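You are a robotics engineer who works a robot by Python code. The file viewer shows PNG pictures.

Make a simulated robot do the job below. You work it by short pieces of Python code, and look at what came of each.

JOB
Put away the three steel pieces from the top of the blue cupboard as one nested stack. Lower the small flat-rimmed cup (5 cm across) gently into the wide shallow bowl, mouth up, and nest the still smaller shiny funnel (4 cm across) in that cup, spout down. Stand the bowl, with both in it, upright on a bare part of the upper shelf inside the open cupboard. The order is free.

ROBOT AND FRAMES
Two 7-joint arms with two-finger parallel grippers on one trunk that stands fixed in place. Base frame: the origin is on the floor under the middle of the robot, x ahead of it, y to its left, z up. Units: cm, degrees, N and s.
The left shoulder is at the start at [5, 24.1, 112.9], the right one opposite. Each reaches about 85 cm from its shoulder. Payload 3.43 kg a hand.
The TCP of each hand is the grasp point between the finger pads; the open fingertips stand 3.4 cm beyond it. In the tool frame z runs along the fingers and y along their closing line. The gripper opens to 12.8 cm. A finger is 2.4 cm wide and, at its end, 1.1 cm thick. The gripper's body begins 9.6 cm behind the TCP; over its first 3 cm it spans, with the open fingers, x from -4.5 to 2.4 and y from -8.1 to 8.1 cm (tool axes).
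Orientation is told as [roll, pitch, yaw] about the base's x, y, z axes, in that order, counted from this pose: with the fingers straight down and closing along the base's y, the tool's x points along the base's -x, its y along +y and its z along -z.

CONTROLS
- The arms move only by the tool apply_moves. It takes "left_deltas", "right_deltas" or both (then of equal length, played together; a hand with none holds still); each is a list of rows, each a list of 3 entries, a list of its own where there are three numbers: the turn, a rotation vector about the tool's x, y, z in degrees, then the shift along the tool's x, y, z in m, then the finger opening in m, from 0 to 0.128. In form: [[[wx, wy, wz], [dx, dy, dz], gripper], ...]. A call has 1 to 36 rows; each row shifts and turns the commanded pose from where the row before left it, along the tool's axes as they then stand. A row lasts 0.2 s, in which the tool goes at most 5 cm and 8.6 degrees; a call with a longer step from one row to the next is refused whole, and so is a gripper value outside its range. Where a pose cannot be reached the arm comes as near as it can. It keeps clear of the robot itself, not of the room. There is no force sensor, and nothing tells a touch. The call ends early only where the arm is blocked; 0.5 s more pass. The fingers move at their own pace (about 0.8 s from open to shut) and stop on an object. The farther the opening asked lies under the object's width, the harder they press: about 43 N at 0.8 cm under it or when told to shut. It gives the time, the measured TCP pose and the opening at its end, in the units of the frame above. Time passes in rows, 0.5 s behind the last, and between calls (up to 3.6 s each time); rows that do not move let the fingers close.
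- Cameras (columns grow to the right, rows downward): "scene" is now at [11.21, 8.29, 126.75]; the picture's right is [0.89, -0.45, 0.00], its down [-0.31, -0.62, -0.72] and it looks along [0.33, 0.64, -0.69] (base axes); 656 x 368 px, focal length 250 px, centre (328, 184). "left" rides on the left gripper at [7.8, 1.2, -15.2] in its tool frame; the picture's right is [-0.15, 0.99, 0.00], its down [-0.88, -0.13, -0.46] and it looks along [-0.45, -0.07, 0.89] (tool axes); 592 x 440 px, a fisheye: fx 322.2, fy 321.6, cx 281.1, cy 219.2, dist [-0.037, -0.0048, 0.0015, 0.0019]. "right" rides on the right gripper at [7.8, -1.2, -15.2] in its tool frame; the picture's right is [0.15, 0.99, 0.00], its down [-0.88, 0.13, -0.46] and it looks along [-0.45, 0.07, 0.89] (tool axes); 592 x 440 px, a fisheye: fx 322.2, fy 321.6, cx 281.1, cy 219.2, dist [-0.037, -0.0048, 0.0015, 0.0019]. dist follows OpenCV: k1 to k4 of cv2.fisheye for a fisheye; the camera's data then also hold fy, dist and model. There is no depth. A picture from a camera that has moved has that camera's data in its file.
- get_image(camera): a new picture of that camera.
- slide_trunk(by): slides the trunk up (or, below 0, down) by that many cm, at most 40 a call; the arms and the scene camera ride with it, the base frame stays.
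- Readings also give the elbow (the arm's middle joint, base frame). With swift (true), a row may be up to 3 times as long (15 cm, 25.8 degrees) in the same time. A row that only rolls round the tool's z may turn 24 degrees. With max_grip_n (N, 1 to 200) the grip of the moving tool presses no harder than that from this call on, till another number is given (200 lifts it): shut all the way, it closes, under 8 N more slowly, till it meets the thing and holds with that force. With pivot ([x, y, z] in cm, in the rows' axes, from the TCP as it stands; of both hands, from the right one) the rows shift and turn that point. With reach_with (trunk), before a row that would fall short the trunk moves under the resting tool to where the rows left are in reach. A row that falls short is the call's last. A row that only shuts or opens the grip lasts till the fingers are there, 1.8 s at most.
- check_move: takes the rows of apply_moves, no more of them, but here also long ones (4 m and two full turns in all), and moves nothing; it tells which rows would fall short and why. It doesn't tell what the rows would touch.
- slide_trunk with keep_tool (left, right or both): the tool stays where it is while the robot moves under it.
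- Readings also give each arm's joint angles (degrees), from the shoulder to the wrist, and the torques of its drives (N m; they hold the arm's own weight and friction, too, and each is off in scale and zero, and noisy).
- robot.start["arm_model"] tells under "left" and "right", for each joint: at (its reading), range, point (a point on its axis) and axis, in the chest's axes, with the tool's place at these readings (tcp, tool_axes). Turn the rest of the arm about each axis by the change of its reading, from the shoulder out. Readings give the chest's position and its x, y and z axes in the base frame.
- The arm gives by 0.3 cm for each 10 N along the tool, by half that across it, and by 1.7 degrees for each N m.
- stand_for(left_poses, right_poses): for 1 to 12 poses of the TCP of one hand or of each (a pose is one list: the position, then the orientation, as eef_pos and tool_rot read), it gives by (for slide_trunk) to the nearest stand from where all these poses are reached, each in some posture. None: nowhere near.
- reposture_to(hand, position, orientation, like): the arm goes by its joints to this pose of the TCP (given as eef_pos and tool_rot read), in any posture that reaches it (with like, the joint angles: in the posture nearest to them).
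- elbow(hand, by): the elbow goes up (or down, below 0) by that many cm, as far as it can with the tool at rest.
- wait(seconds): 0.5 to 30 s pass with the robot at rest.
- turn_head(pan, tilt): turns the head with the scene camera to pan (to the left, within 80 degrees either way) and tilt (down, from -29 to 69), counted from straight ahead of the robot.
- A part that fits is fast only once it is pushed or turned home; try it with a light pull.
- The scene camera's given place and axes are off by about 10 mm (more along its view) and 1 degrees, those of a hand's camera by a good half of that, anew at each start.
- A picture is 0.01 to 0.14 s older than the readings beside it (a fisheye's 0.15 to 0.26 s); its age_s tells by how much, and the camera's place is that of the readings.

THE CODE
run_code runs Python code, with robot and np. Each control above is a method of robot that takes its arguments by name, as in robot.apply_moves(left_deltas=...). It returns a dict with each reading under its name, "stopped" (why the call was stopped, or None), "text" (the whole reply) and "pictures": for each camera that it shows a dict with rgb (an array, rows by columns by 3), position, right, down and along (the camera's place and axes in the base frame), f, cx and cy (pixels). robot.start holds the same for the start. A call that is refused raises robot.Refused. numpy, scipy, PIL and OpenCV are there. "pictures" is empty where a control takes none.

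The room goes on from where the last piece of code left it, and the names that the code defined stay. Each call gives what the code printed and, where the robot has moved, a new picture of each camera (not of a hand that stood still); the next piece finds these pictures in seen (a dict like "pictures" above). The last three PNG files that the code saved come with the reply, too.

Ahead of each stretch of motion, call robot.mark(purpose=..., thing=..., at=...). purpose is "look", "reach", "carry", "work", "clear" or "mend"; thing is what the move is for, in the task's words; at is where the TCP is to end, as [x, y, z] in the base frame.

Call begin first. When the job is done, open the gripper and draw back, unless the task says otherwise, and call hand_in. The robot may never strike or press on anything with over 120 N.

Request:
begin()

```text
The code runs in /workdir/runs/start0.
t: 0.0
left_eef_pos: [16.51, 25.72, 126.37]
left_tool_rot: [0.0, 0.0, 0.0]
left_width: 12.78
left_joint angles: [21.6, 137.4, 38.5, 108.6, -16.9, 115.2, -134.1]
left_joint torques: [0.41, 5.94, 1.88, -3.6, 0.04, 0.05, -0.03]
left_elbow: [-2.23, 44.51, 135.31]
right_eef_pos: [37.18, 3.22, 116.78]
right_tool_rot: [-0.1, 0.0, 0.1]
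right_width: 12.79
right_joint angles: [115.6, 2.1, -69.2, 76.7, -67.7, 115.2, -95.6]
right_joint torques: [9.39, 2.04, 4.93, -2.13, -0.07, -0.01, 0.0]
right_elbow: [32.67, -23.2, 127.15]
trunk travel left (down, up): [-30.0, 10.1]
chest position: [0.01, -0.1, 112.97]
chest axes: [[1.0, 0.0, 0.0], [0.0, 1.0, 0.0], [0.0, 0.0, 1.0]]
head pan, tilt: [63.1, 44.0]
at 0 s; pictures: scene, right, left
```

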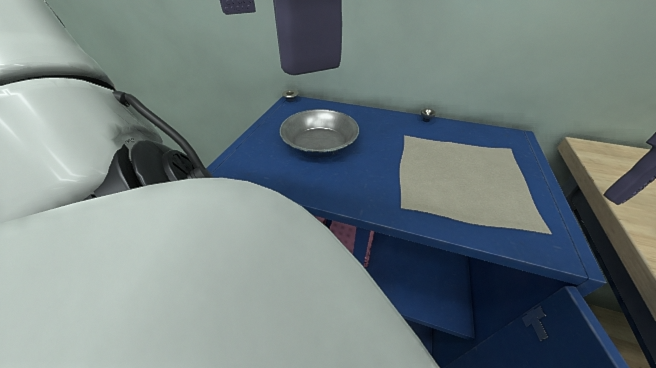

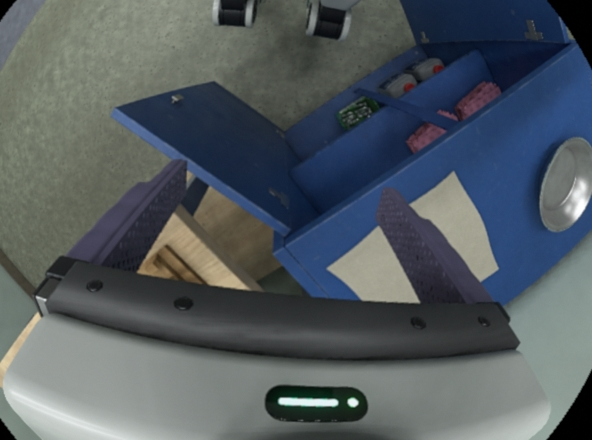

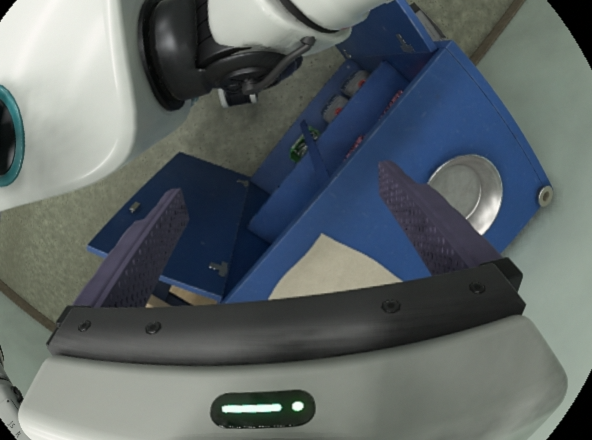

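```python
import numpy as np, cv2, json
from PIL import Image
S=robot.start
print([k for k in S.keys()])
for c,p in S['pictures'].items():
    print(c,{k:(v if k!='rgb' else v.shape) for k,v in p.items()})
print(json.dumps(S['arm_model'],default=lambda o:o.tolist()))
def save(p,name,scale=2,crop=None):
    im=p['rgb'] if isinstance(p,dict) else p
    if crop is not None:
        x0,y0,x1,y1=crop; im=im[y0:y1,x0:x1]
    im=cv2.resize(np.ascontiguousarray(im),None,fx=scale,fy=scale,interpolation=cv2.INTER_CUBIC)
    Image.fromarray(im).save(name)
for c in ['scene','left','right']:
    save(S['pictures'][c],c+'0.png',2.5)
```

```text
['stopped', 'text', 't', 'left_eef_pos', 'left_tool_rot', 'left_width', 'left_joint angles', 'left_joint torques', 'left_elbow', 'right_eef_pos', 'right_tool_rot', 'right_width', 'right_joint angles', 'right_joint torques', 'right_elbow', 'trunk travel left (down, up)', 'chest position', 'chest axes', 'head pan, tilt', 'pictures', 'arm_model']
scene {'position': array([ 11.21,   8.29, 126.75]), 'right': array([ 0.8915, -0.4531,  0.    ]), 'down': array([-0.3145, -0.6188, -0.7198]), 'along': array([ 0.3261,  0.6417, -0.6942]), 'f': 250.4, 'cx': 328.0, 'cy': 184.0, 'age_s': 0.032, 'rgb': (368, 656, 3)}
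right {'position': array([ 29.47,   1.88, 131.89]), 'right': array([-1.459e-01,  9.893e-01, -9.000e-04]), 'down': array([0.8803, 0.1302, 0.4562]), 'along': array([ 0.4514,  0.0657, -0.8899]), 'f': 322.2, 'cx': 281.1, 'cy': 219.2, 'fy': 321.6, 'dist': array([-0.037 , -0.0048,  0.0015,  0.0019]), 'model': 'fisheye', 'age_s': 0.214, 'rgb': (440, 592, 3)}
left {'position': array([  8.72,  26.85, 141.49]), 'right': array([ 0.1461,  0.9892, -0.0019]), 'down': array([ 0.8809, -0.1292,  0.4554]), 'along': array([ 0.4502, -0.0682, -0.8903]), 'f': 322.2, 'cx': 281.1, 'cy': 219.2, 'fy': 321.6, 'dist': array([-0.037 , -0.0048,  0.0015,  0.0019]), 'model': 'fisheye', 'age_s': 0.181, 'rgb': (440, 592, 3)}
{"left": {"at": [21.57, 137.43, 38.5, 108.61, -16.93, 115.16, -134.06], "range": [[-66.0, 170.0], [-23.0, 147.0], [-147.0, 147.0], [2.0, 144.0], [-164.0, 164.0], [-115.0, 115.0], [-172.0, 172.0]], "point": [[5.0, 17.67, 0.0], [5.0, 24.11, 0.0], [2.48, 30.41, 6.37], [-2.25, 44.17, 22.59], [3.65, 38.92, 28.4], [16.49, 25.65, 37.08], [16.49, 25.65, 31.58]], "axis": [[0.0, -1.0, 0.0], [0.93, 0.0, 0.3676], [0.2707, -0.6766, -0.6848], [0.7736, 0.5763, -0.2636], [-0.6294, 0.6504, -0.4253], [0.7186, 0.6954, -0.0001], [0.0, 0.0001, 1.0]], "slides": [false, false, false, false, false, false, false], "tcp": [16.49, 25.65, 13.48], "tool_axes": [[-1.0, 0.0, 0.0], [0.0, 1.0, -0.0001], [0.0, -0.0001, -1.0]]}, "right": {"at": [115.59, 2.13, -69.19, 76.74, -67.71, 115.16, -95.56], "range": [[-66.0, 170.0], [-23.0, 147.0], [-147.0, 147.0], [2.0, 144.0], [-164.0, 164.0], [-115.0, 115.0], [-172.0, 172.0]], "point": [[5.0, -17.68, 0.0], [5.0, -24.12, 0.0], [13.38, -24.46, 4.01], [32.69, -23.4, 14.05], [35.35, -15.25, 18.82], [37.14, 3.12, 27.5], [37.14, 3.13, 22.0]], "axis": [[0.0, -1.0, 0.0], [0.432, 0.0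, -0.9019], [0.9013, -0.0371, 0.4317], [-0.4157, -0.355, 0.8374], [0.0878, 0.9007, 0.4254], [-0.9953, 0.097, 0.0], [0.0, 0.0002, -1.0]], "slides": [false, false, false, false, false, false, false], "tcp": [37.14, 3.13, 3.9], "tool_axes": [[-1.0, 0.0002, 0.0], [0.0002, 1.0, 0.0002], [0.0, 0.0002, -1.0]]}}
at 0 s; pictures: scene0.png, left0.png, right0.png
```

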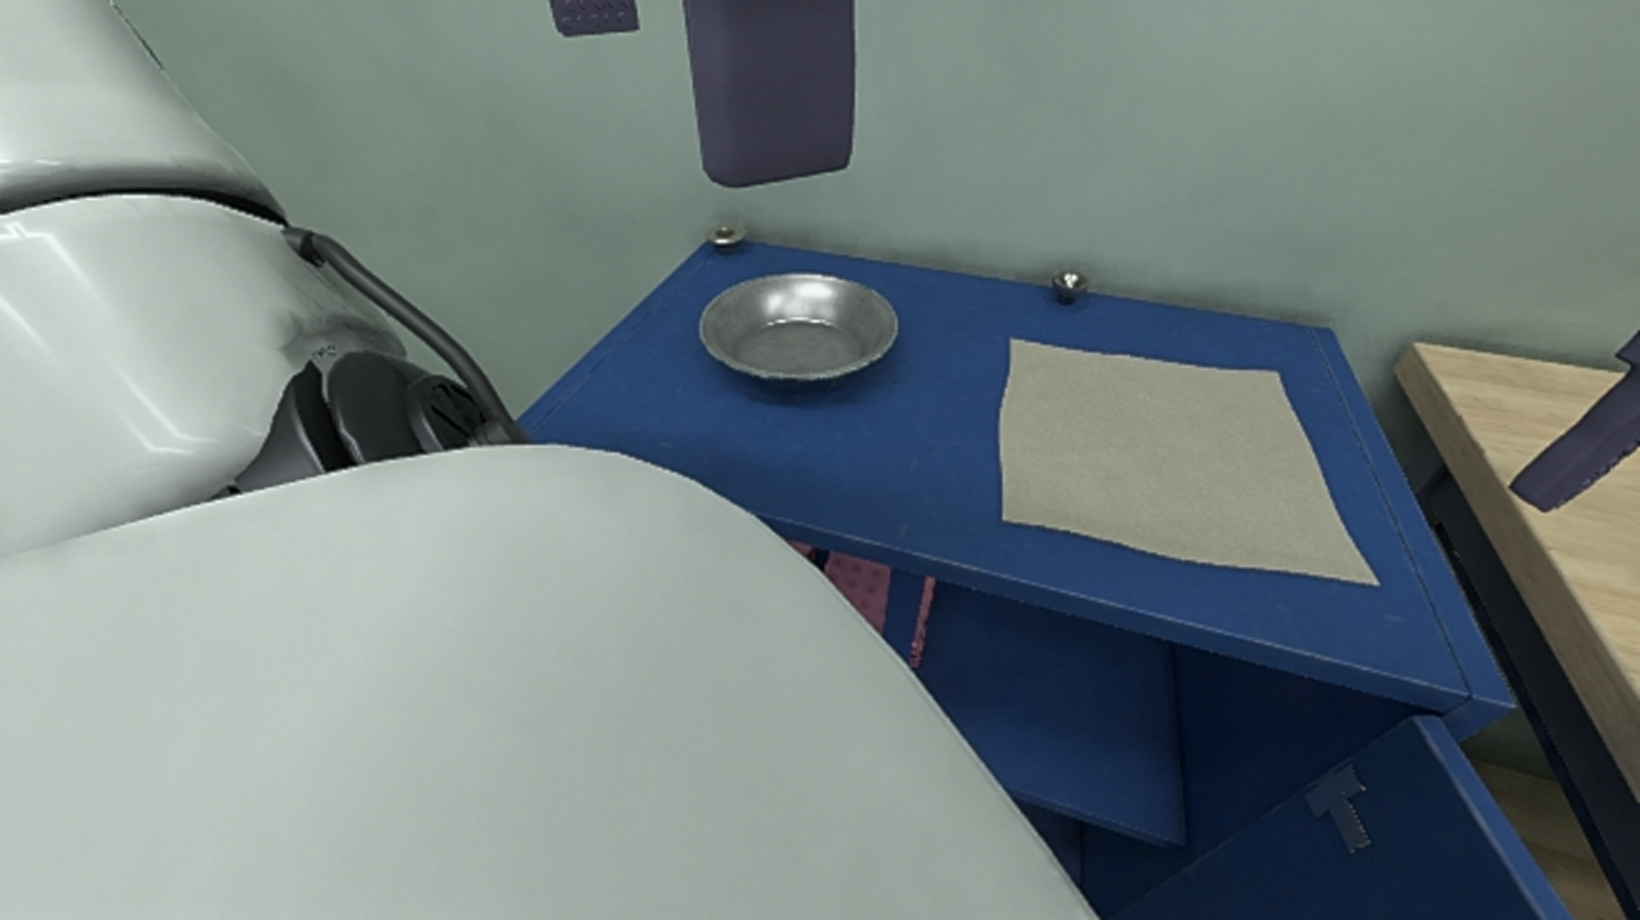

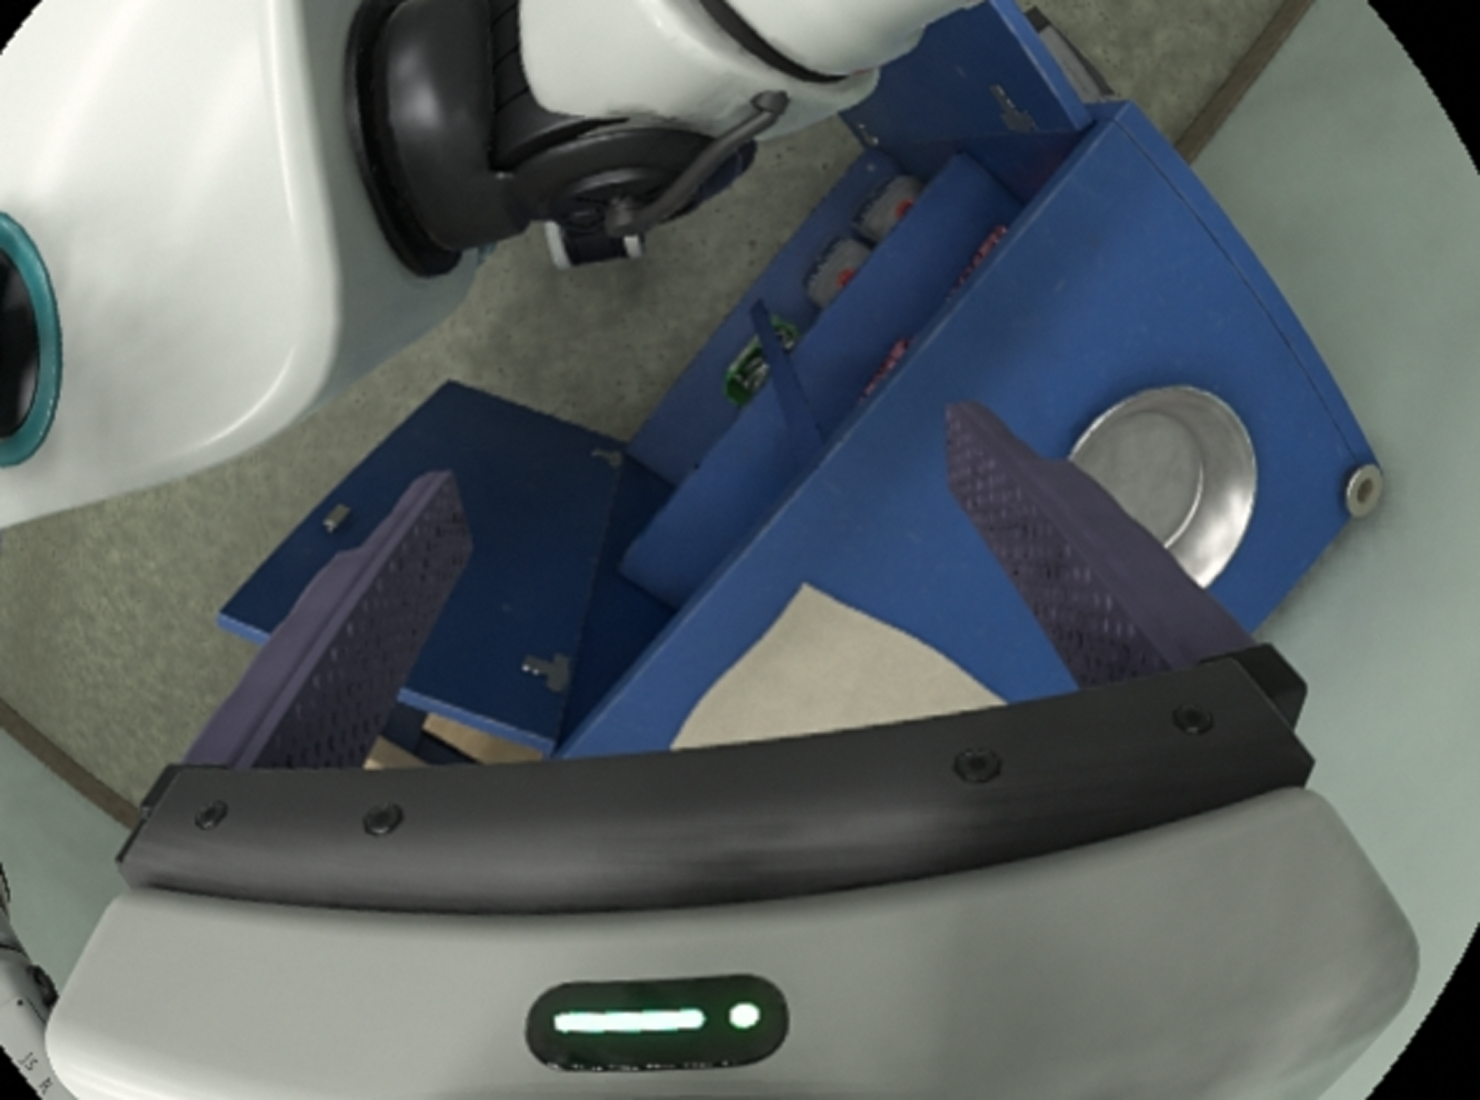

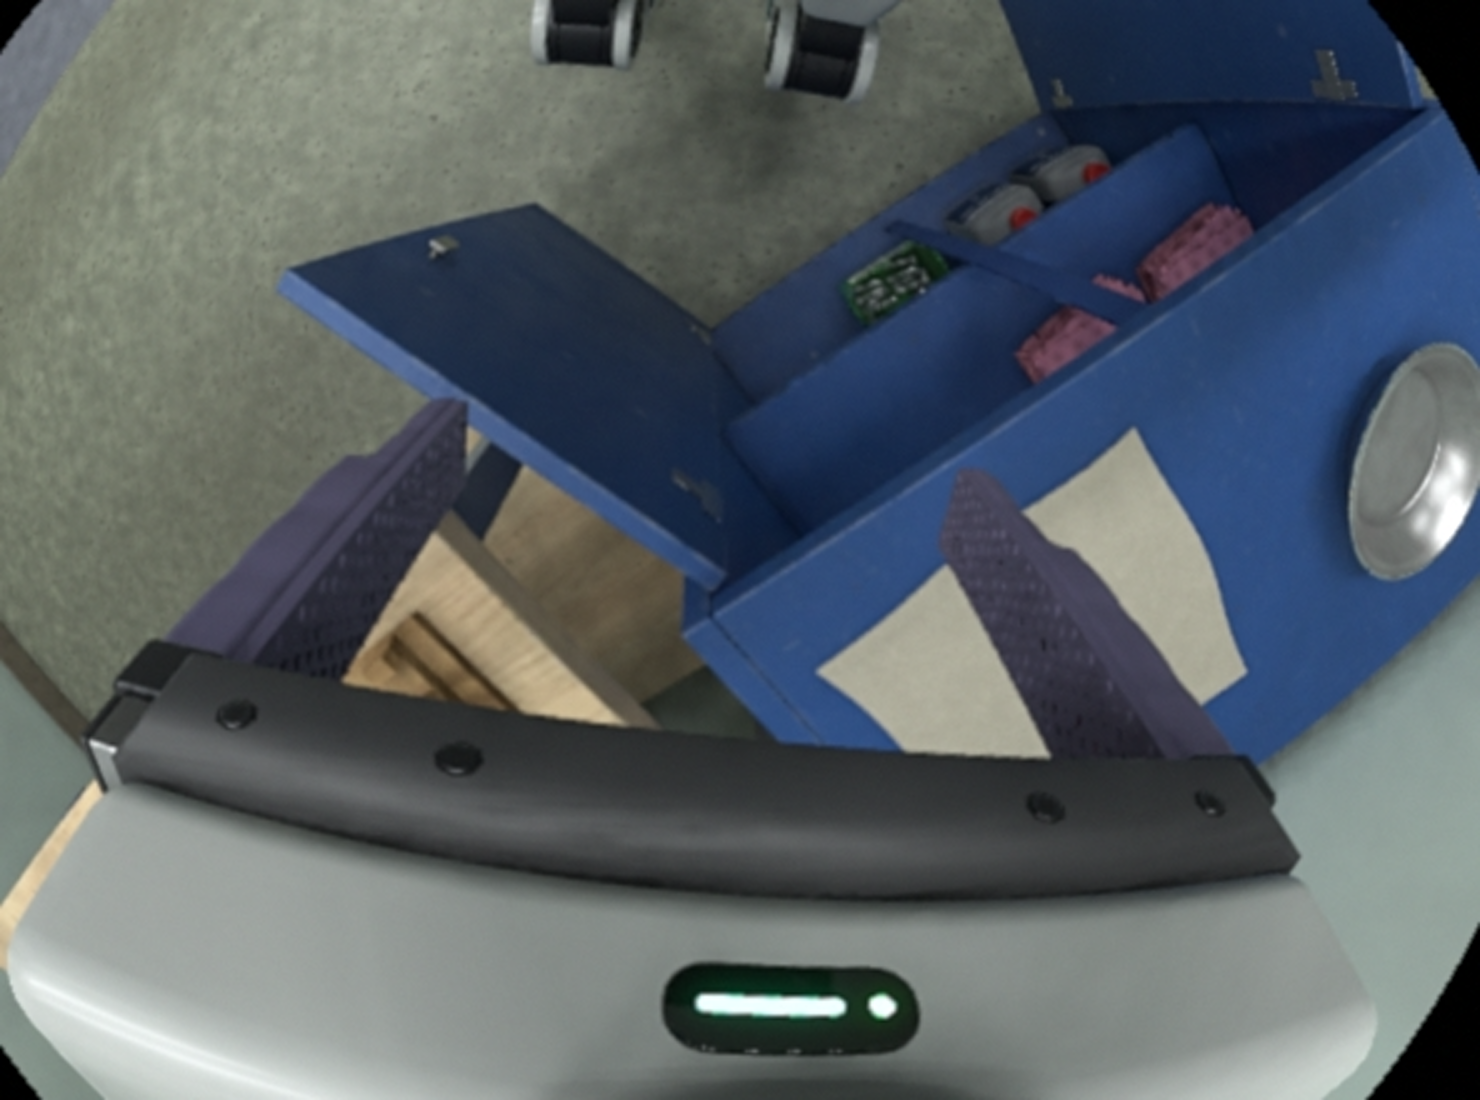

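```python
from scipy.spatial.transform import Rotation as Rot
from scipy.optimize import least_squares
np.set_printoptions(precision=2,suppress=True,linewidth=160)
def ray(p,u,v):
    if p.get('model')=='fisheye':
        K=np.array([[p['f'],0,p['cx']],[0,p['fy'],p['cy']],[0,0,1.]])
        x=(u-p['cx'])/p['f']; y=(v-p['cy'])/p['fy']; thd=np.hypot(x,y); th=thd; k=p['dist']
        for i in range(20):
            f=th*(1+k[0]*th**2+k[1]*th**4+k[2]*th**6+k[3]*th**8)-thd
            df=1+3*k[0]*th**2+5*k[1]*th**4+7*k[2]*th**6+9*k[3]*th**8
            th-=f/df
        s=np.sin(th)/thd if thd>1e-9 else 1
        d=np.array([x*s,y*s,np.cos(th)])
    else:
        d=np.array([(u-p['cx'])/p['f'],(v-p['cy'])/p['f'],1.])
    w=d[0]*np.array(p['right'])+d[1]*np.array(p['down'])+d[2]*np.array(p['along'])
    return np.array(p['position'],float),w/np.linalg.norm(w)
def proj(p,X):
    X=np.atleast_2d(X)-p['position']
    x=X@p['right'];y=X@p['down'];z=X@p['along']
    if p.get('model')=='fisheye':
        r=np.hypot(x,y);th=np.arctan2(r,z);k=p['dist']
        thd=th*(1+k[0]*th**2+k[1]*th**4+k[2]*th**6+k[3]*th**8)
        s=thd/np.maximum(r,1e-9)
        return np.stack([p['cx']+p['f']*x*s,p['cy']+p['fy']*y*s],1)
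    return np.stack([p['cx']+p['f']*x/z,p['cy']+p['f']*y/z],1)
def tri(obs):
    A=np.zeros((3,3));b=np.zeros(3);R=[]
    for p,u,v in obs:
        o,d=ray(p,u,v);M=np.eye(3)-np.outer(d,d);A+=M;b+=M@o;R.append((o,M))
    X=np.linalg.solve(A,b)
    return X,[float(np.round(np.linalg.norm(M@(X-o)),2)) for o,M in R]
def onz(p,u,v,z):
    o,d=ray(p,u,v);return o+d*(z-o[2])/d[2]
P0=S['pictures'];sc,L0,R0=P0['scene'],P0['left'],P0['right']
def q(p,x,y,s=2.5): return (p,(x+.5)/s-.5,(y+.5)/s-.5)
pts={
'cloth FL':[q(sc,1003,520),q(R0,1137,428),q(L0,806,584)],
'cloth FR':[q(sc,1379,584),q(R0,818,670)],
'cloth BL':[q(sc,1010,339),q(R0,1246,671)],
'top FR':[q(sc,1513,707),q(R0,686,632)],
'top FR seam':[q(sc,1470,695),q(R0,712,618)],
'cup':[q(sc,726,234),q(L0,1363,490)],
'shelf FR':[q(sc,1184,843),q(R0,727,430),q(L0,622,568)],
'shelf FL':[q(R0,1196,126),q(L0,962,154)],
'doorR top outer':[q(R0,279,288),q(L0,219,620)],
'doorR bot outer':[q(R0,537,204),q(L0,449,381)],
'post bot':[q(R0,890,226),q(L0,757,301)],
'floor FR':[q(R0,712,335),q(L0,628,445)],
'floor FL':[q(R0,1045,115),q(L0,872,148)],
'doorL hinge':[q(R0,1420,107),q(L0,1087,125)],
'redcap1':[q(R0,1023,217),q(L0,846,277)],
}
for k,o in pts.items(): print(k,*tri(o))
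```

```text
cloth FL [38.62 30.13 89.72] [0.37, 0.08, 0.3]
cloth FR [58.75 13.61 89.31] [0.14, 0.14]
cloth BL [56.08 50.87 88.75] [0.18, 0.18]
top FR [57.06  4.57 89.16] [0.25, 0.25]
top FR seam [56.09  6.12 88.69] [0.21, 0.21]
cup [35.46 81.35 92.99] [0.41, 0.41]
shelf FR [57.49  8.44 46.88] [0.35, 0.13, 0.32]
shelf FL [ 9.03 57.19 47.14] [0.19, 0.19]
doorR top outer [ 38.23 -24.54  85.34] [0.41, 0.41]
doorR bot outer [ 37.24 -23.26   6.68] [0.42, 0.42]
post bot [32.88 32.53  2.04] [0.19, 0.19]
floor FR [54.79  6.6   6.93] [0.56, 0.56]
floor FL [ 7.35 55.31  3.29] [0.24, 0.24]
doorL hinge [ 6.57 54.68 86.3 ] [0.24, 0.24]
redcap1 [26.46 44.62 27.36] [0.16, 0.16]
at 0 s; pictures: none, as the robot has not moved
```

```python
zt=89.0
for name,(p,u,v) in {'BL':q(sc,706,240),'BR':q(sc,1331,329),'FR':q(sc,1513,707),'left edge':q(sc,520,419),'front a':q(sc,760,514),'front b':q(sc,1470,695),
 'funnel base':q(sc,1068,300),'cup base':q(sc,727,250),'L BL':q(L0,1379,466),'L FL':q(L0,1128,101),'L front':q(L0,560,757),'R front':q(R0,1438,115),'R FR':q(R0,686,632)}.items():
    print(name,onz(p,u,v,zt))
g=robot.get_image(camera='scene'); print(g.keys())
a=cv2.resize(sc['rgb'][80:112,272:312],None,fx=16,fy=16,interpolation=cv2.INTER_CUBIC)
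b=cv2.resize(sc['rgb'][98:130,408:448],None,fx=16,fy=16,interpolation=cv2.INTER_CUBIC)
Image.fromarray(np.hstack([a,b])).save('a.png')
save(sc,'b.png',12,(270,100,370,170))
save(L0,'c.png',8,(420,140,570,250))
```

```text
BL [34.66 89.12 89.  ]
BR [89.04 36.3  89.  ]
FR [57.11  4.32 89.  ]
left edge [ 6.46 60.91 89.  ]
front a [21.85 39.92 89.  ]
front b [55.6   5.95 89.  ]
funnel base [67.46 54.36 89.  ]
cup base [36.14 84.97 89.  ]
L BL [35.83 87.96 89.  ]
L FL [ 4.88 57.16 89.  ]
L front [53.87  7.29 89.  ]
R front [ 7.23 53.87 89.  ]
R FR [57.27  4.82 89.  ]
dict_keys(['stopped', 'text', 'taken', 'pictures'])
at 0 s; pictures: a.png, b.png, c.png
```

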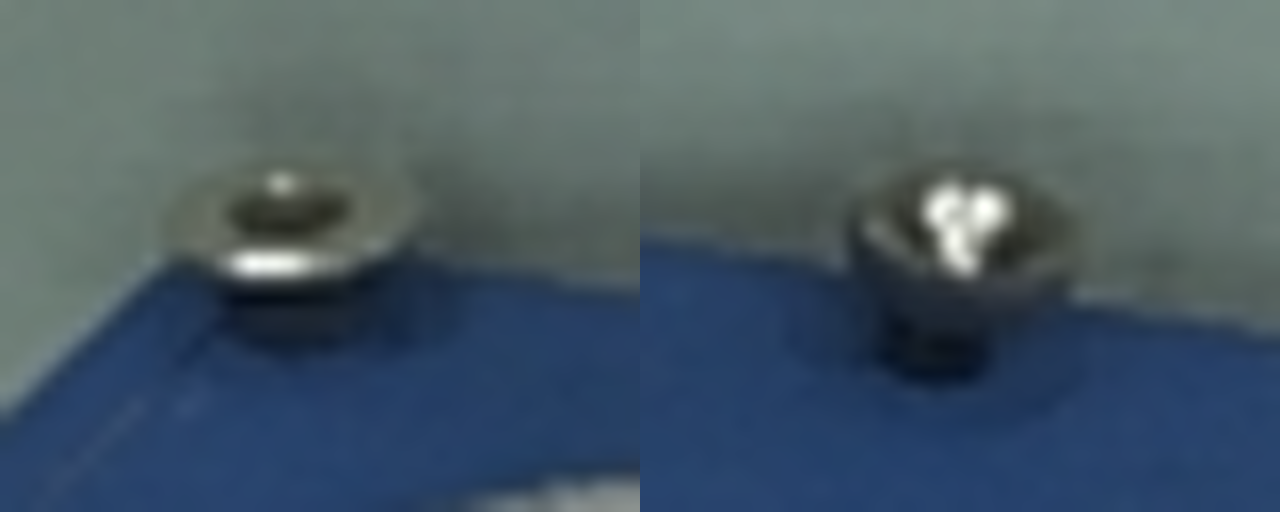

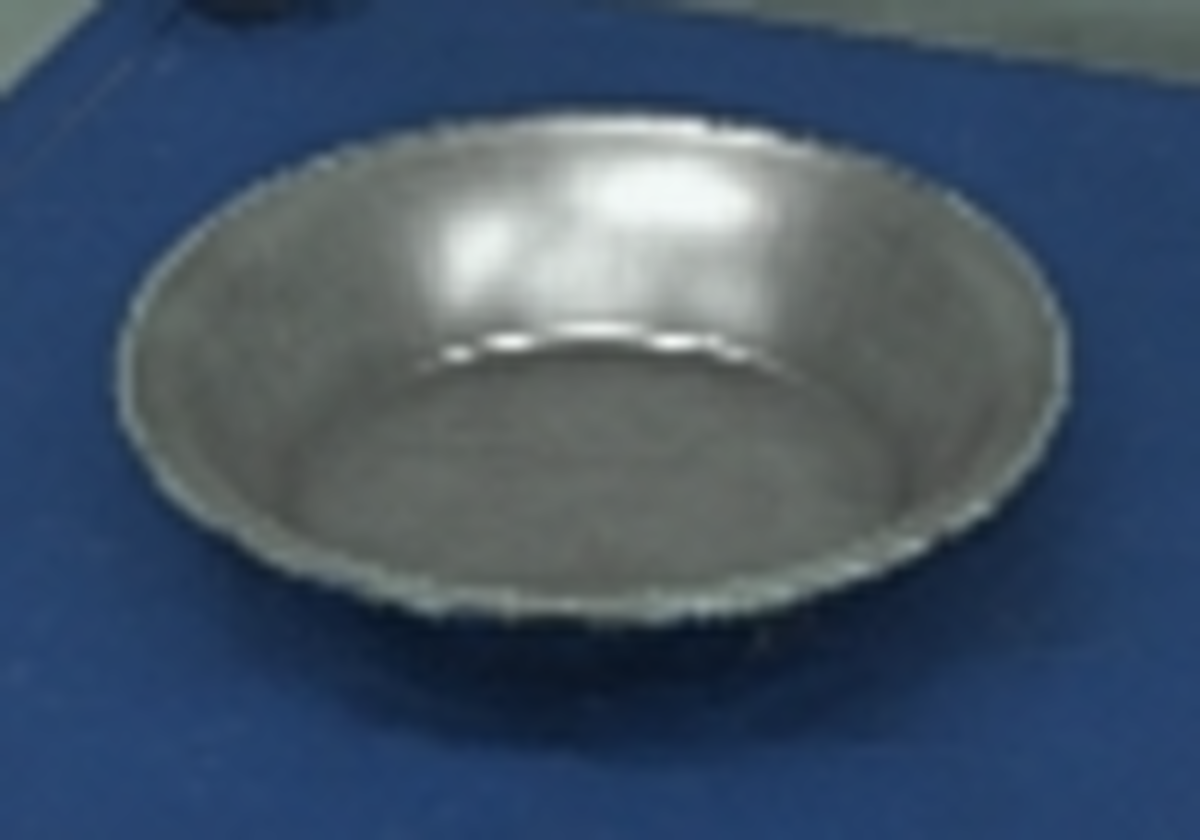

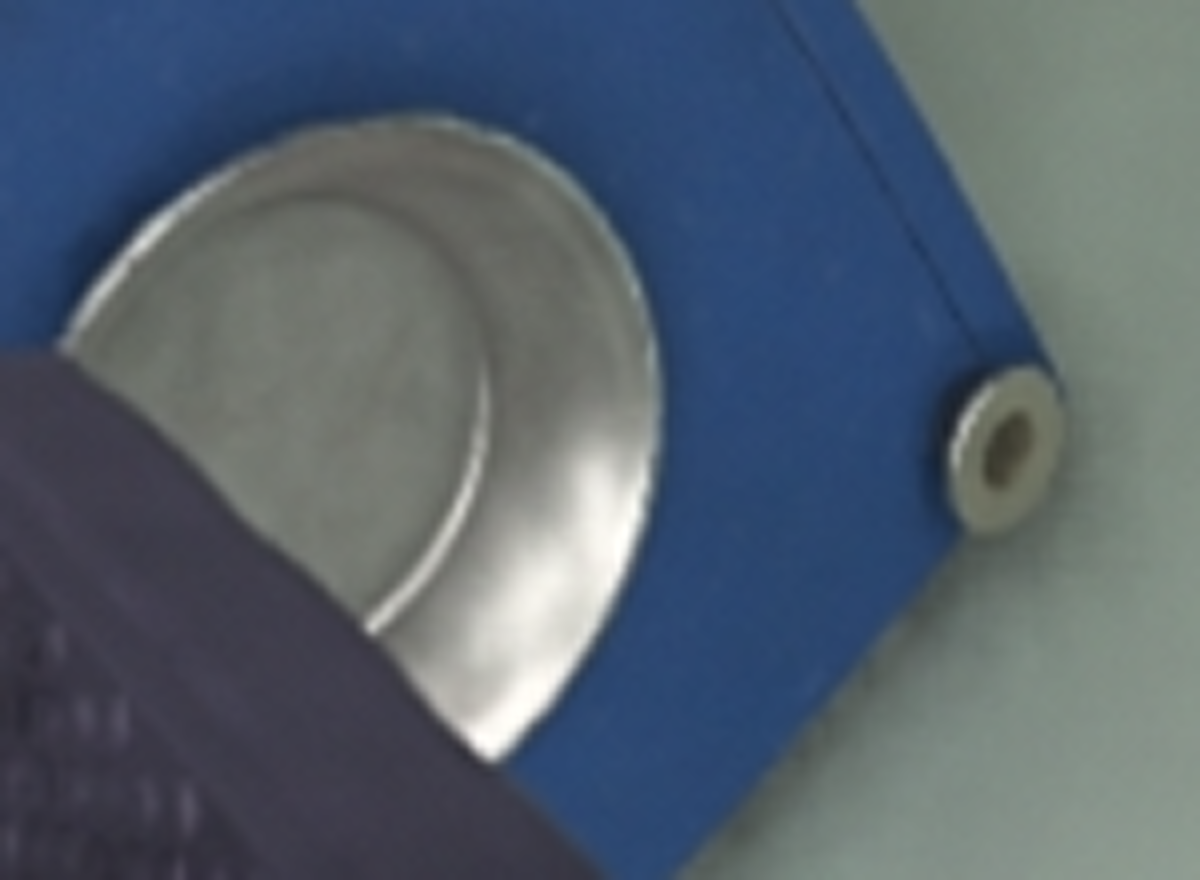

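```python
def cr(p,x,y,s,x0,y0): return (p,(x+.5)/s-.5+x0,(y+.5)/s-.5+y0)
rim=[cr(sc,x,y,12,270,100) for x,y in [(117,375),(160,262),(300,165),(600,113),(850,150),(1010,245),(1072,360),(1010,500),(850,585),(620,622),(380,598),(200,515)]]
rim+=[cr(L0,x,y,8,420,140) for x,y in [(62,340),(150,225),(280,135),(420,112),(560,170),(640,290),(664,400),(645,530),(590,655),(500,760)]]
rim+=[q(R0,x,y) for x,y in [(1445,343),(1395,375),(1360,450),(1349,520),(1362,563),(1390,579),(1440,555)]]
def circ_res(x,obs):
    return [np.linalg.norm(onz(p,u,v,x[2])[:2]-x[:2])-x[3] for p,u,v in obs]
r=least_squares(circ_res,[36,57,93,9],args=(rim,));print('rim',r.x,np.round(r.fun,2))
bot=[cr(sc,x,y,12,270,100) for x,y in [(288,490),(340,410),(450,355),(600,330),(740,352),(860,410),(908,480)]]
bot+=[cr(L0,x,y,8,420,140) for x,y in [(230,215),(320,192),(420,235),(480,330),(484,420),(455,530),(375,625)]]
r=least_squares(circ_res,[36,57,89,6],args=(bot,));print('bottom',r.x,np.round(r.fun,2))
O=np.array([57.2,4.6,0]);U=np.array([-1,1,0])/2**.5;N=np.array([1,1,0])/2**.5
def cu(X): X=np.asarray(X,float); return np.array([(X-O)@U,(X-O)@N,X[2]])
def bs(u,n,z): return O+u*U+n*N+np.array([0,0,z])
for nm,(p,u,v),z in [('skirt floor a',q(L0,1176,146),0),('skirt floor b',q(L0,1283,0),0),('skirt top a',q(L0,1192,163),8),('skirt top b',q(L0,1314,0),8),
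   ('pink1 FR',q(R0,1017,355),52),('pink1 FL',q(R0,1110,278),52),('pink2 FR',q(R0,1140,265),52),('pink2 FL',q(R0,1215,205),52),
   ('pink sc',q(sc,916,666),48),('pink sc2',q(sc,932,580),52),('table corner',q(sc,1415,343),89),('doorL outer',q(L0,990,0),86),('doorL R',q(R0,1400,45),86),('doorL R bot',q(R0,1000,0),5),('post top',q(R0,1135,320),70)]:
    X=onz(p,u,v,z);print(nm,X,cu(X))
for k,o in pts.items(): print(k,cu(tri(o)[0]))
save(R0,'a.png',5,(280,20,592,240))
save(L0,'b.png',5,(230,0,540,260))
```

```text
rim [33.98 56.95 94.02  9.63] [ 0.47  0.61  0.64  0.16 -0.12 -0.44 -0.35 -0.13 -0.11 -0.09  0.1   0.28 -0.2  -0.28 -0.33 -0.45 -0.49 -0.42 -0.16 -0.06  0.12  0.18 -0.1   0.28  0.39  0.58
  0.29 -0.06 -0.31]
bottom [33.66 56.72 90.88  6.16] [ 0.6   0.36  0.   -0.15 -0.37 -0.14  0.12 -0.16 -0.17 -0.36 -0.23 -0.16  0.24  0.41]
skirt floor a [  6.87 119.16   0.  ] [116.59  45.41   0.  ]
skirt floor b [-30.17 155.12   0.  ] [168.21  44.65   0.  ]
skirt top a [ 10.06 117.5    8.  ] [113.16  46.5    8.  ]
skirt top b [-30.05 157.87   8.  ] [170.08  46.69   8.  ]
pink1 FR [42.07 37.48 52.  ] [33.95 12.55 52.  ]
pink1 FL [30.96 46.45 52.  ] [48.15 11.04 52.  ]
pink2 FR [28.43 49.92 52.  ] [52.39 11.7  52.  ]
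pink2 FL [18.31 58.54 52.  ] [65.64 10.64 52.  ]
pink sc [41.57 39.6  48.  ] [35.8 13.7 48. ]
pink sc2 [49.39 48.15 52.  ] [36.32 25.27 52.  ]
table corner [94.41 30.45 89.  ] [-8.03 44.59 89.  ]
doorL outer [-2.75 48.54 86.  ] [ 73.47 -11.32  86.  ]
doorL R [ 2.18 51.51 86.  ] [72.07 -5.73 86.  ]
doorL R bot [-10.47  43.63   5.  ] [ 75.45 -20.25   5.  ]
post top [33.53 39.92 70.  ] [41.72  8.24 70.  ]
cloth FL [31.19  4.91 89.72]
cloth FR [ 5.28  7.46 89.31]
cloth BL [33.51 31.93 88.75]
top FR [ 0.08 -0.13 89.16]
top FR seam [ 1.86  0.29 88.69]
cup [69.64 38.89 92.99]
shelf FR [ 2.51  2.92 46.88]
shelf FL [71.25  3.13 47.14]
doorR top outer [ -7.2  -34.02  85.34]
doorR bot outer [ -5.58 -33.81   6.68]
post bot [36.95  2.55  2.04]
floor FR [ 3.12 -0.29  6.93]
floor FL [71.11  0.61  3.29]
doorL hinge [71.21 -0.38 86.3 ]
redcap1 [50.03  6.56 27.36]
at 0 s; pictures: a.png, b.png
```

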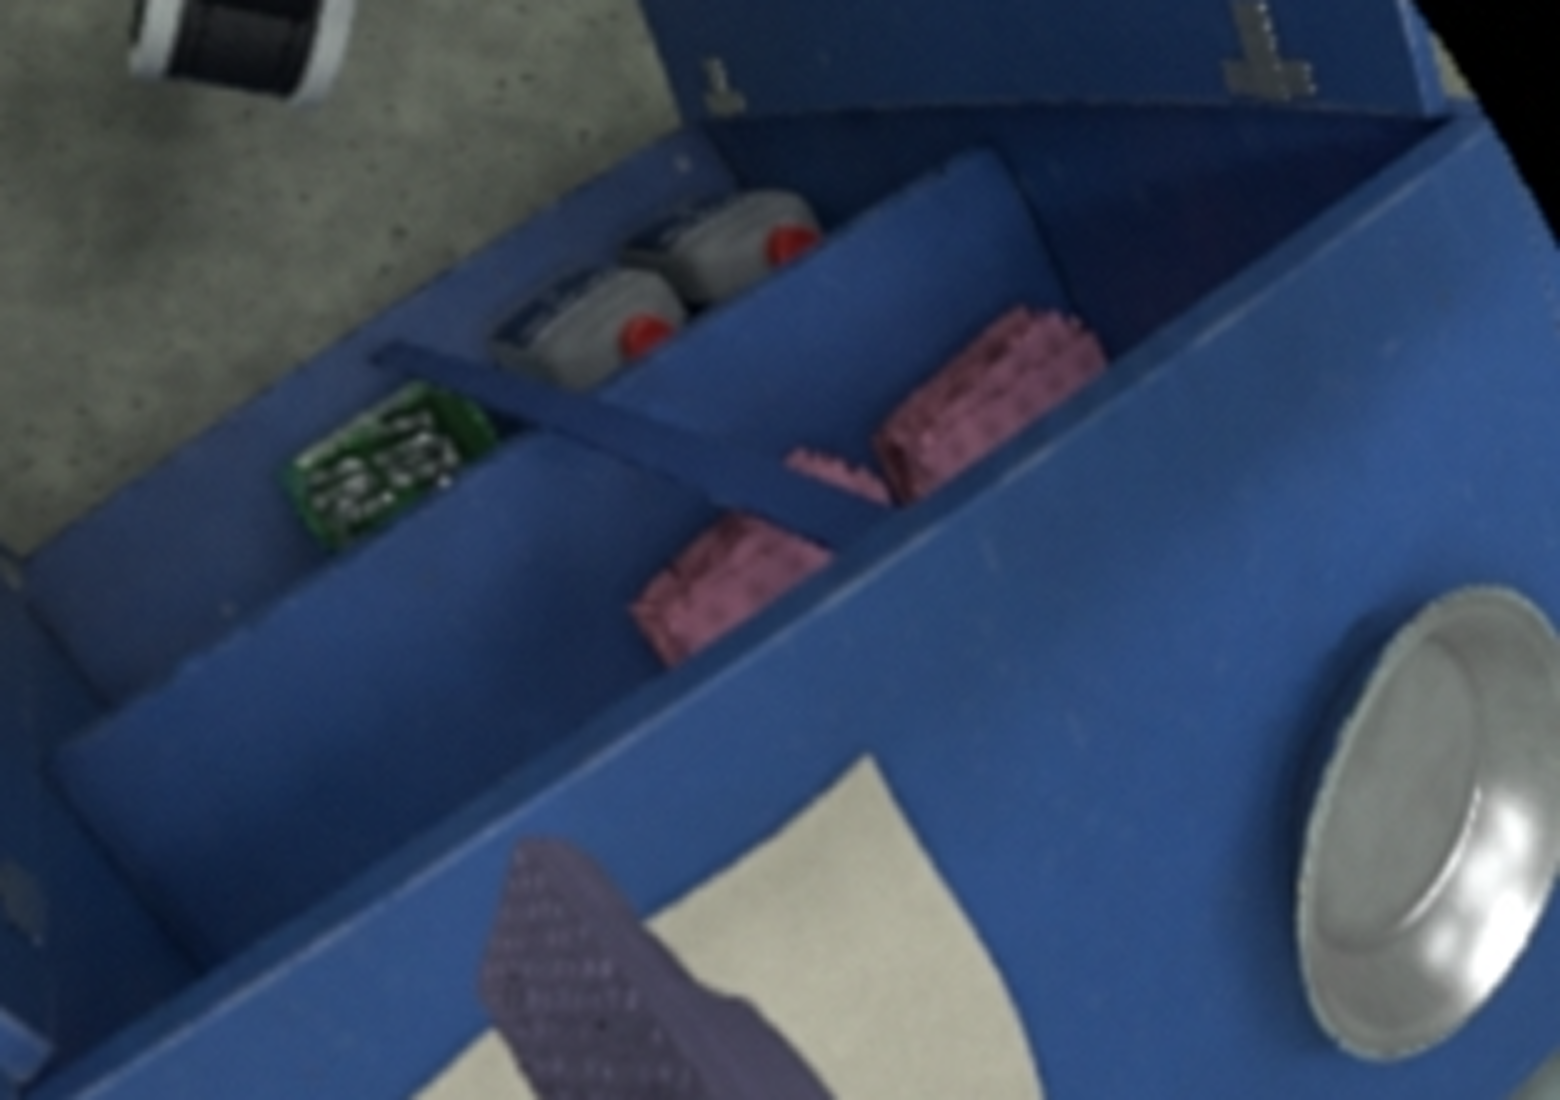

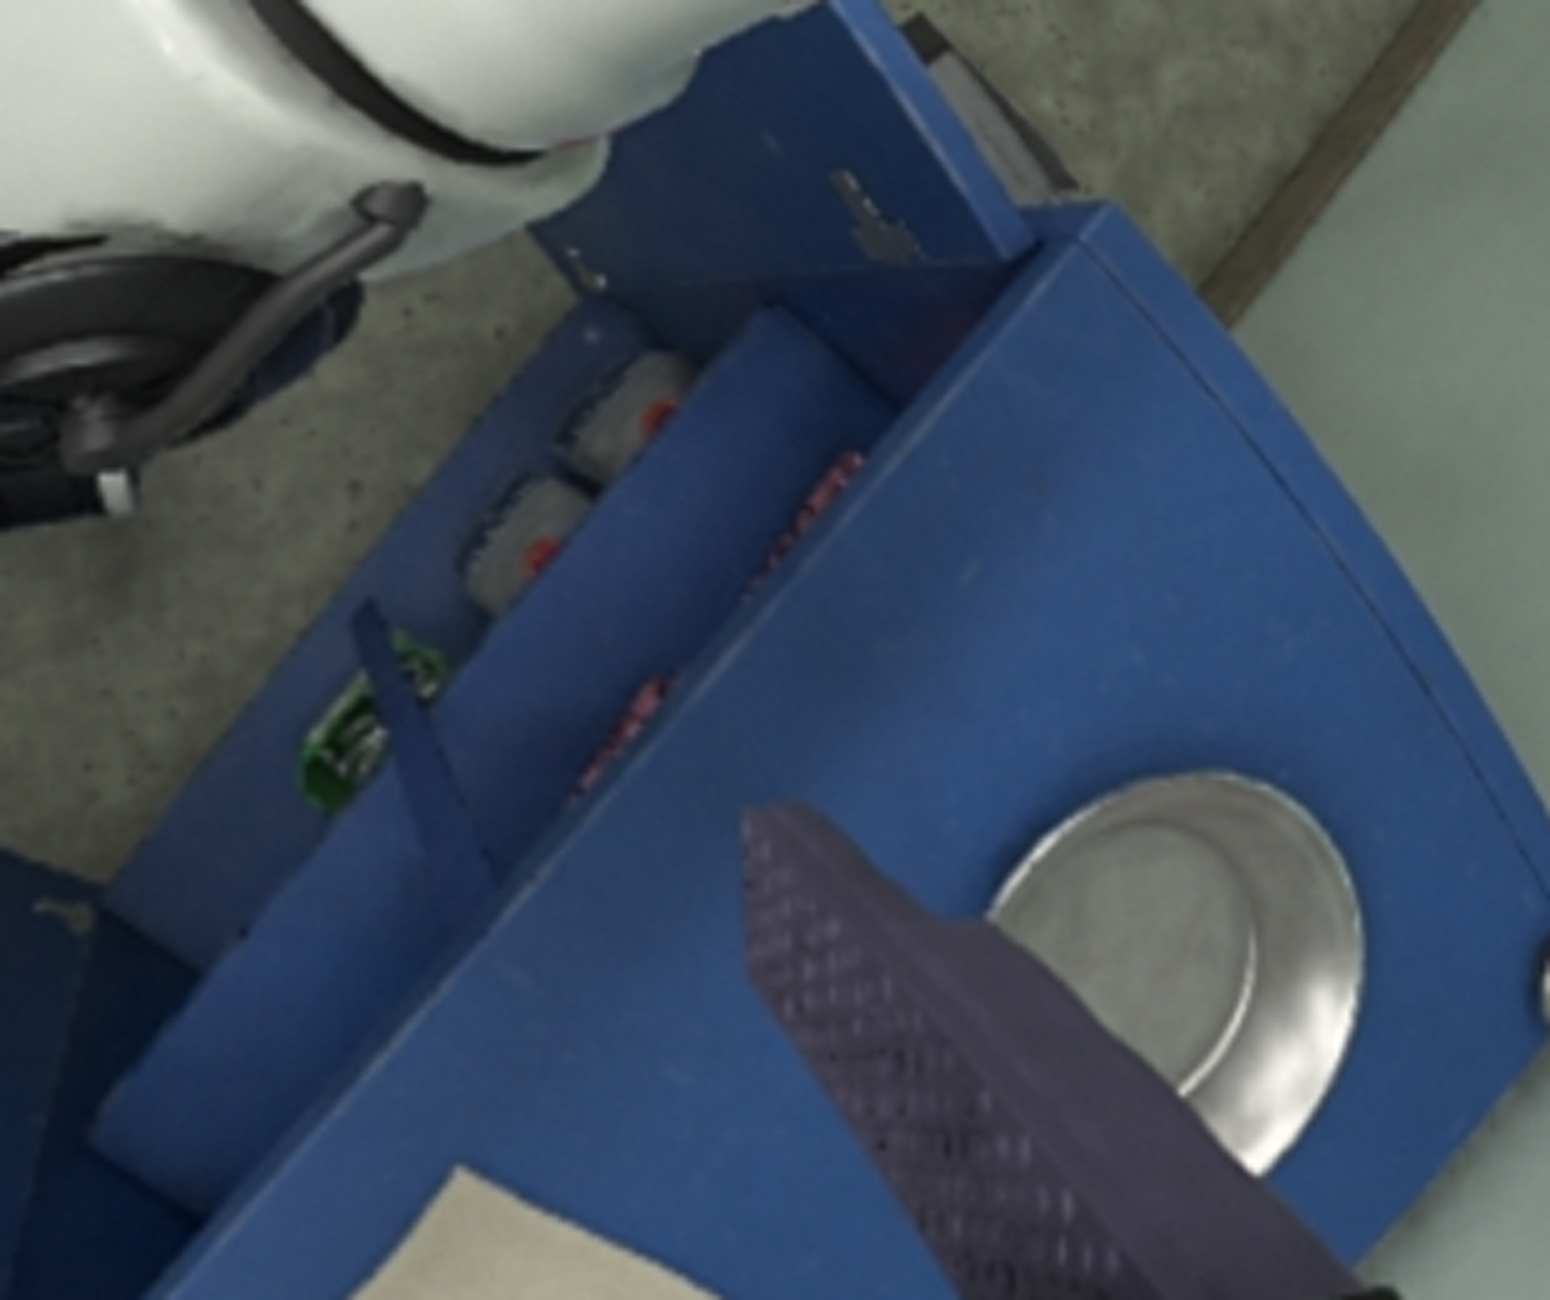

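```python
AM=S['arm_model']
R0m=np.diag([-1.,1,-1])
def rpy2R(r): return Rot.from_euler('xyz',r,degrees=True).as_matrix()@R0m
def R2rpy(R): return Rot.from_matrix(R@R0m.T).as_euler('xyz',degrees=True)
def fk(hand,qd,chest=(0,0,112.9)):
    m=AM[hand];R=np.eye(3);t=np.zeros(3);P=[];A=[]
    for i in range(7):
        a=np.array(m['axis'][i],float);a/=np.linalg.norm(a);p=np.array(m['point'][i],float)
        P.append(R@p+t);A.append(R@a)
        Ri=Rot.from_rotvec(a*np.radians(qd[i]-m['at'][i])).as_matrix()
        t=t+R@(p-Ri@p);R=R@Ri
    c=np.array(chest,float)
    return R@np.array(m['tcp'])+t+c,R@np.array(m['tool_axes']).T,np.array(P)+c,np.array(A)
def ik(hand,p,R,q0,chest=(0,0,112.9),w=1e-3,elbow=None,we=0.02):
    rg=np.array(AM[hand]['range'],float)
    q0=np.clip(q0,rg[:,0]+.01,rg[:,1]-.01)
    def f(qq):
        x,Rr,P,A=fk(hand,qq,chest)
        r=[x-p,Rot.from_matrix(Rr@R.T).as_rotvec()*30,w*(qq-q0)]
        if elbow is not None: r.append(we*(P[3]-elbow))
        return np.concatenate(r)
    r=least_squares(f,q0,bounds=(rg[:,0],rg[:,1]))
    return r.x,np.linalg.norm(r.fun[:6])
def toolR(head,pitch,roll=0):
    # fingers point along heading, pitch degrees below level; roll 0: camera on top, jaws level
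    h=np.radians(head);pt=np.radians(pitch)
    z=np.array([np.cos(h)*np.cos(pt),np.sin(h)*np.cos(pt),-np.sin(pt)])
    x=np.array([np.cos(h)*np.sin(pt),np.sin(h)*np.sin(pt),np.cos(pt)])
    R=np.stack([x,np.cross(z,x),z],1)
    return R@Rot.from_euler('z',roll,degrees=True).as_matrix()
qL=np.array(S['left_joint angles']);print(fk('left',qL)[:3])
for nm,p,hd in [('cup',[35.8,83.5,92],55),('bowlc',[34.5,57.5,92.5],50),('funnel',[67.8,54.8,92.5],38)]:
  for roll in [0,180]:
    for el in [[-10,60,125],[20,50,90]]:
        R=toolR(hd,45,roll)
        best=None
        for q0 in [qL,[60,40,0,60,0,40,0],[60,40,0,60,90,-40,90],[60,40,0,60,-90,40,-90],[40,90,30,90,0,30,120]]:
            qq,e=ik('left',np.array(p,float),R,np.array(q0,float),elbow=np.array(el),w=1e-4)
            if q0 is qL or e<0.3: print(nm,roll,'start' if q0 is qL else '',np.round(qq),round(e,2),fk('left',qq)[2][3])
            if e<.3: break
```

```text
(array([ 16.47,  25.66, 126.39]), array([[-1.,  0., -0.],
       [ 0.,  1., -0.],
       [ 0., -0., -1.]]), array([[  5.  ,  17.67, 112.9 ],
       [  5.  ,  24.11, 112.9 ],
       [  2.48,  30.41, 119.27],
       [ -2.26,  44.18, 135.48],
       [  3.64,  38.94, 141.29],
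       [ 16.47,  25.67, 149.99],
       [ 16.47,  25.67, 144.49]]))
cup 0 start [ -56.  145.  -46.   73. -164.   -3. -172.] 8.63 [ 26.03  43.28 125.37]
cup 0  [  36.  105.  -62.   76. -107.   33.   50.] 0.01 [  2.18  54.57 118.35]
cup 0 start [ -56.  145.  -46.   73. -164.   -3. -172.] 8.63 [ 26.04  43.28 125.36]
cup 0  [ 170.  119. -135.   76. -143.   68.   19.] 0.0 [ 4.01 51.95 99.14]
cup 180 start [  36.  105.  -61.   76. -107.   33. -130.] 0.01 [  2.18  54.57 118.35]
cup 180 start [ 170.  119. -135.   76. -143.   68. -161.] 0.0 [ 4.01 51.95 99.15]
bowlc 0 start [ -42.  147.  -27.  135. -164.   60. -172.] 10.88 [ 23.23  41.77 130.81]
bowlc 0  [  48.  114.  -67.  133. -139.   61.   95.] 0.0 [ -2.6   53.15 120.92]
bowlc 0 start [ -42.  147.  -27.  135. -164.   61. -172.] 10.88 [ 23.25  41.77 130.8 ]
bowlc 0  [ 170.  145. -139.  133. -162.  101.   32.] 0.01 [ 2.2  42.92 88.33]
bowlc 180 start [  48.  114.  -67.  133. -139.   61.  -85.] 0.0 [ -2.6   53.15 120.93]
bowlc 180 start [ 170.  145. -139.  133. -162.  101. -148.] 0.01 [ 2.2  42.93 88.34]
funnel 0 start [ -66.  147.  -11.   47. -164.  -24. -172.] 15.12 [ 29.37  41.31 121.6 ]
funnel 0  [  99.   52. -114.   64. -119.   52.   67.] 0.02 [ 25.33  47.48 115.29]
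funnel 0 start [ -66.  147.  -11.   47. -164.  -24. -172.] 15.12 [ 29.37  41.31 121.6 ]
funnel 0  [  54.   39.  -23.   64. -163.   74.   37.] 0.01 [ 26.04  43.   100.03]
funnel 180 start [ -66.  136.   33.   64. -103.   39. -107.] 0.03 [ 26.89  44.69 120.81]
funnel 180 start [ -66.  136.   33.   64. -102.   39. -107.] 0.01 [ 26.91  44.67 120.82]
at 0 s; pictures: none, as the robot has not moved
```

```python
from scipy.spatial.transform import Slerp
from scipy.interpolate import CubicSpline, PchipInterpolator
def rows_from(poses,grips):
    rows=[]
    for (p0,Ra),(p1,Rb),g in zip(poses[:-1],poses[1:],grips):
        w=Rot.from_matrix(Ra.T@Rb).as_rotvec(degrees=True)
        d=Ra.T@(np.array(p1)-np.array(p0))/100
        rows.append([[float(x) for x in w],[float(x) for x in d],float(g)])
    return rows
pL=np.array(S['left_eef_pos']);RL=rpy2R(S['left_tool_rot'])
# +235 deg yaw path
poses=[]
p1=np.array([27,62,110.])
for i in range(31):
    s=i/30
    poses.append((pL+(p1-pL)*s,toolR(-180+235*s,90)))
    Rt=Rot.from_rotvec(np.radians(-40*s)*np.array([-np.sin(np.radians(55)),np.cos(np.radians(55)),0])).as_matrix()
    poses[-1]=(poses[-1][0],Rt@poses[-1][1])
print(np.abs(poses[0][1]-RL).max(),R2rpy(poses[-1][1]),R2rpy(toolR(55,50)))
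r=robot.check_move(left_deltas=rows_from(poses,[0.08]*30));print(r)
def pose6(p,R): return [float(x) for x in p]+[float(x) for x in R2rpy(R)]
print(robot.stand_for(left_poses=[pose6([35.8,83.5,92],toolR(55,45)),pose6([67.8,54.8,92.5],toolR(38,45)),pose6([34.5,57.5,92.5],toolR(50,45))]))
print(robot.stand_for(left_poses=[pose6(bs(18,7,51),toolR(45,53,90))]))
print(robot.stand_for(left_poses=[pose6(bs(18,7,51),toolR(45,53,-90))]))
```

```text
1.2246467991473532e-16 [   0.   40. -125.] [   0.   40. -125.]
{'stopped': None, 'text': 'every row is in reach', 'every row is in reach': '', 'pictures': {}}
{'stopped': None, 'text': 'by: 0.0', 'by': 0.0, 'pictures': {}}
{'stopped': None, 'text': 'by: -10.0', 'by': -10.0, 'pictures': {}}
{'stopped': None, 'text': 'by: -10.0', 'by': -10.0, 'pictures': {}}
at 0 s; pictures: scene
```

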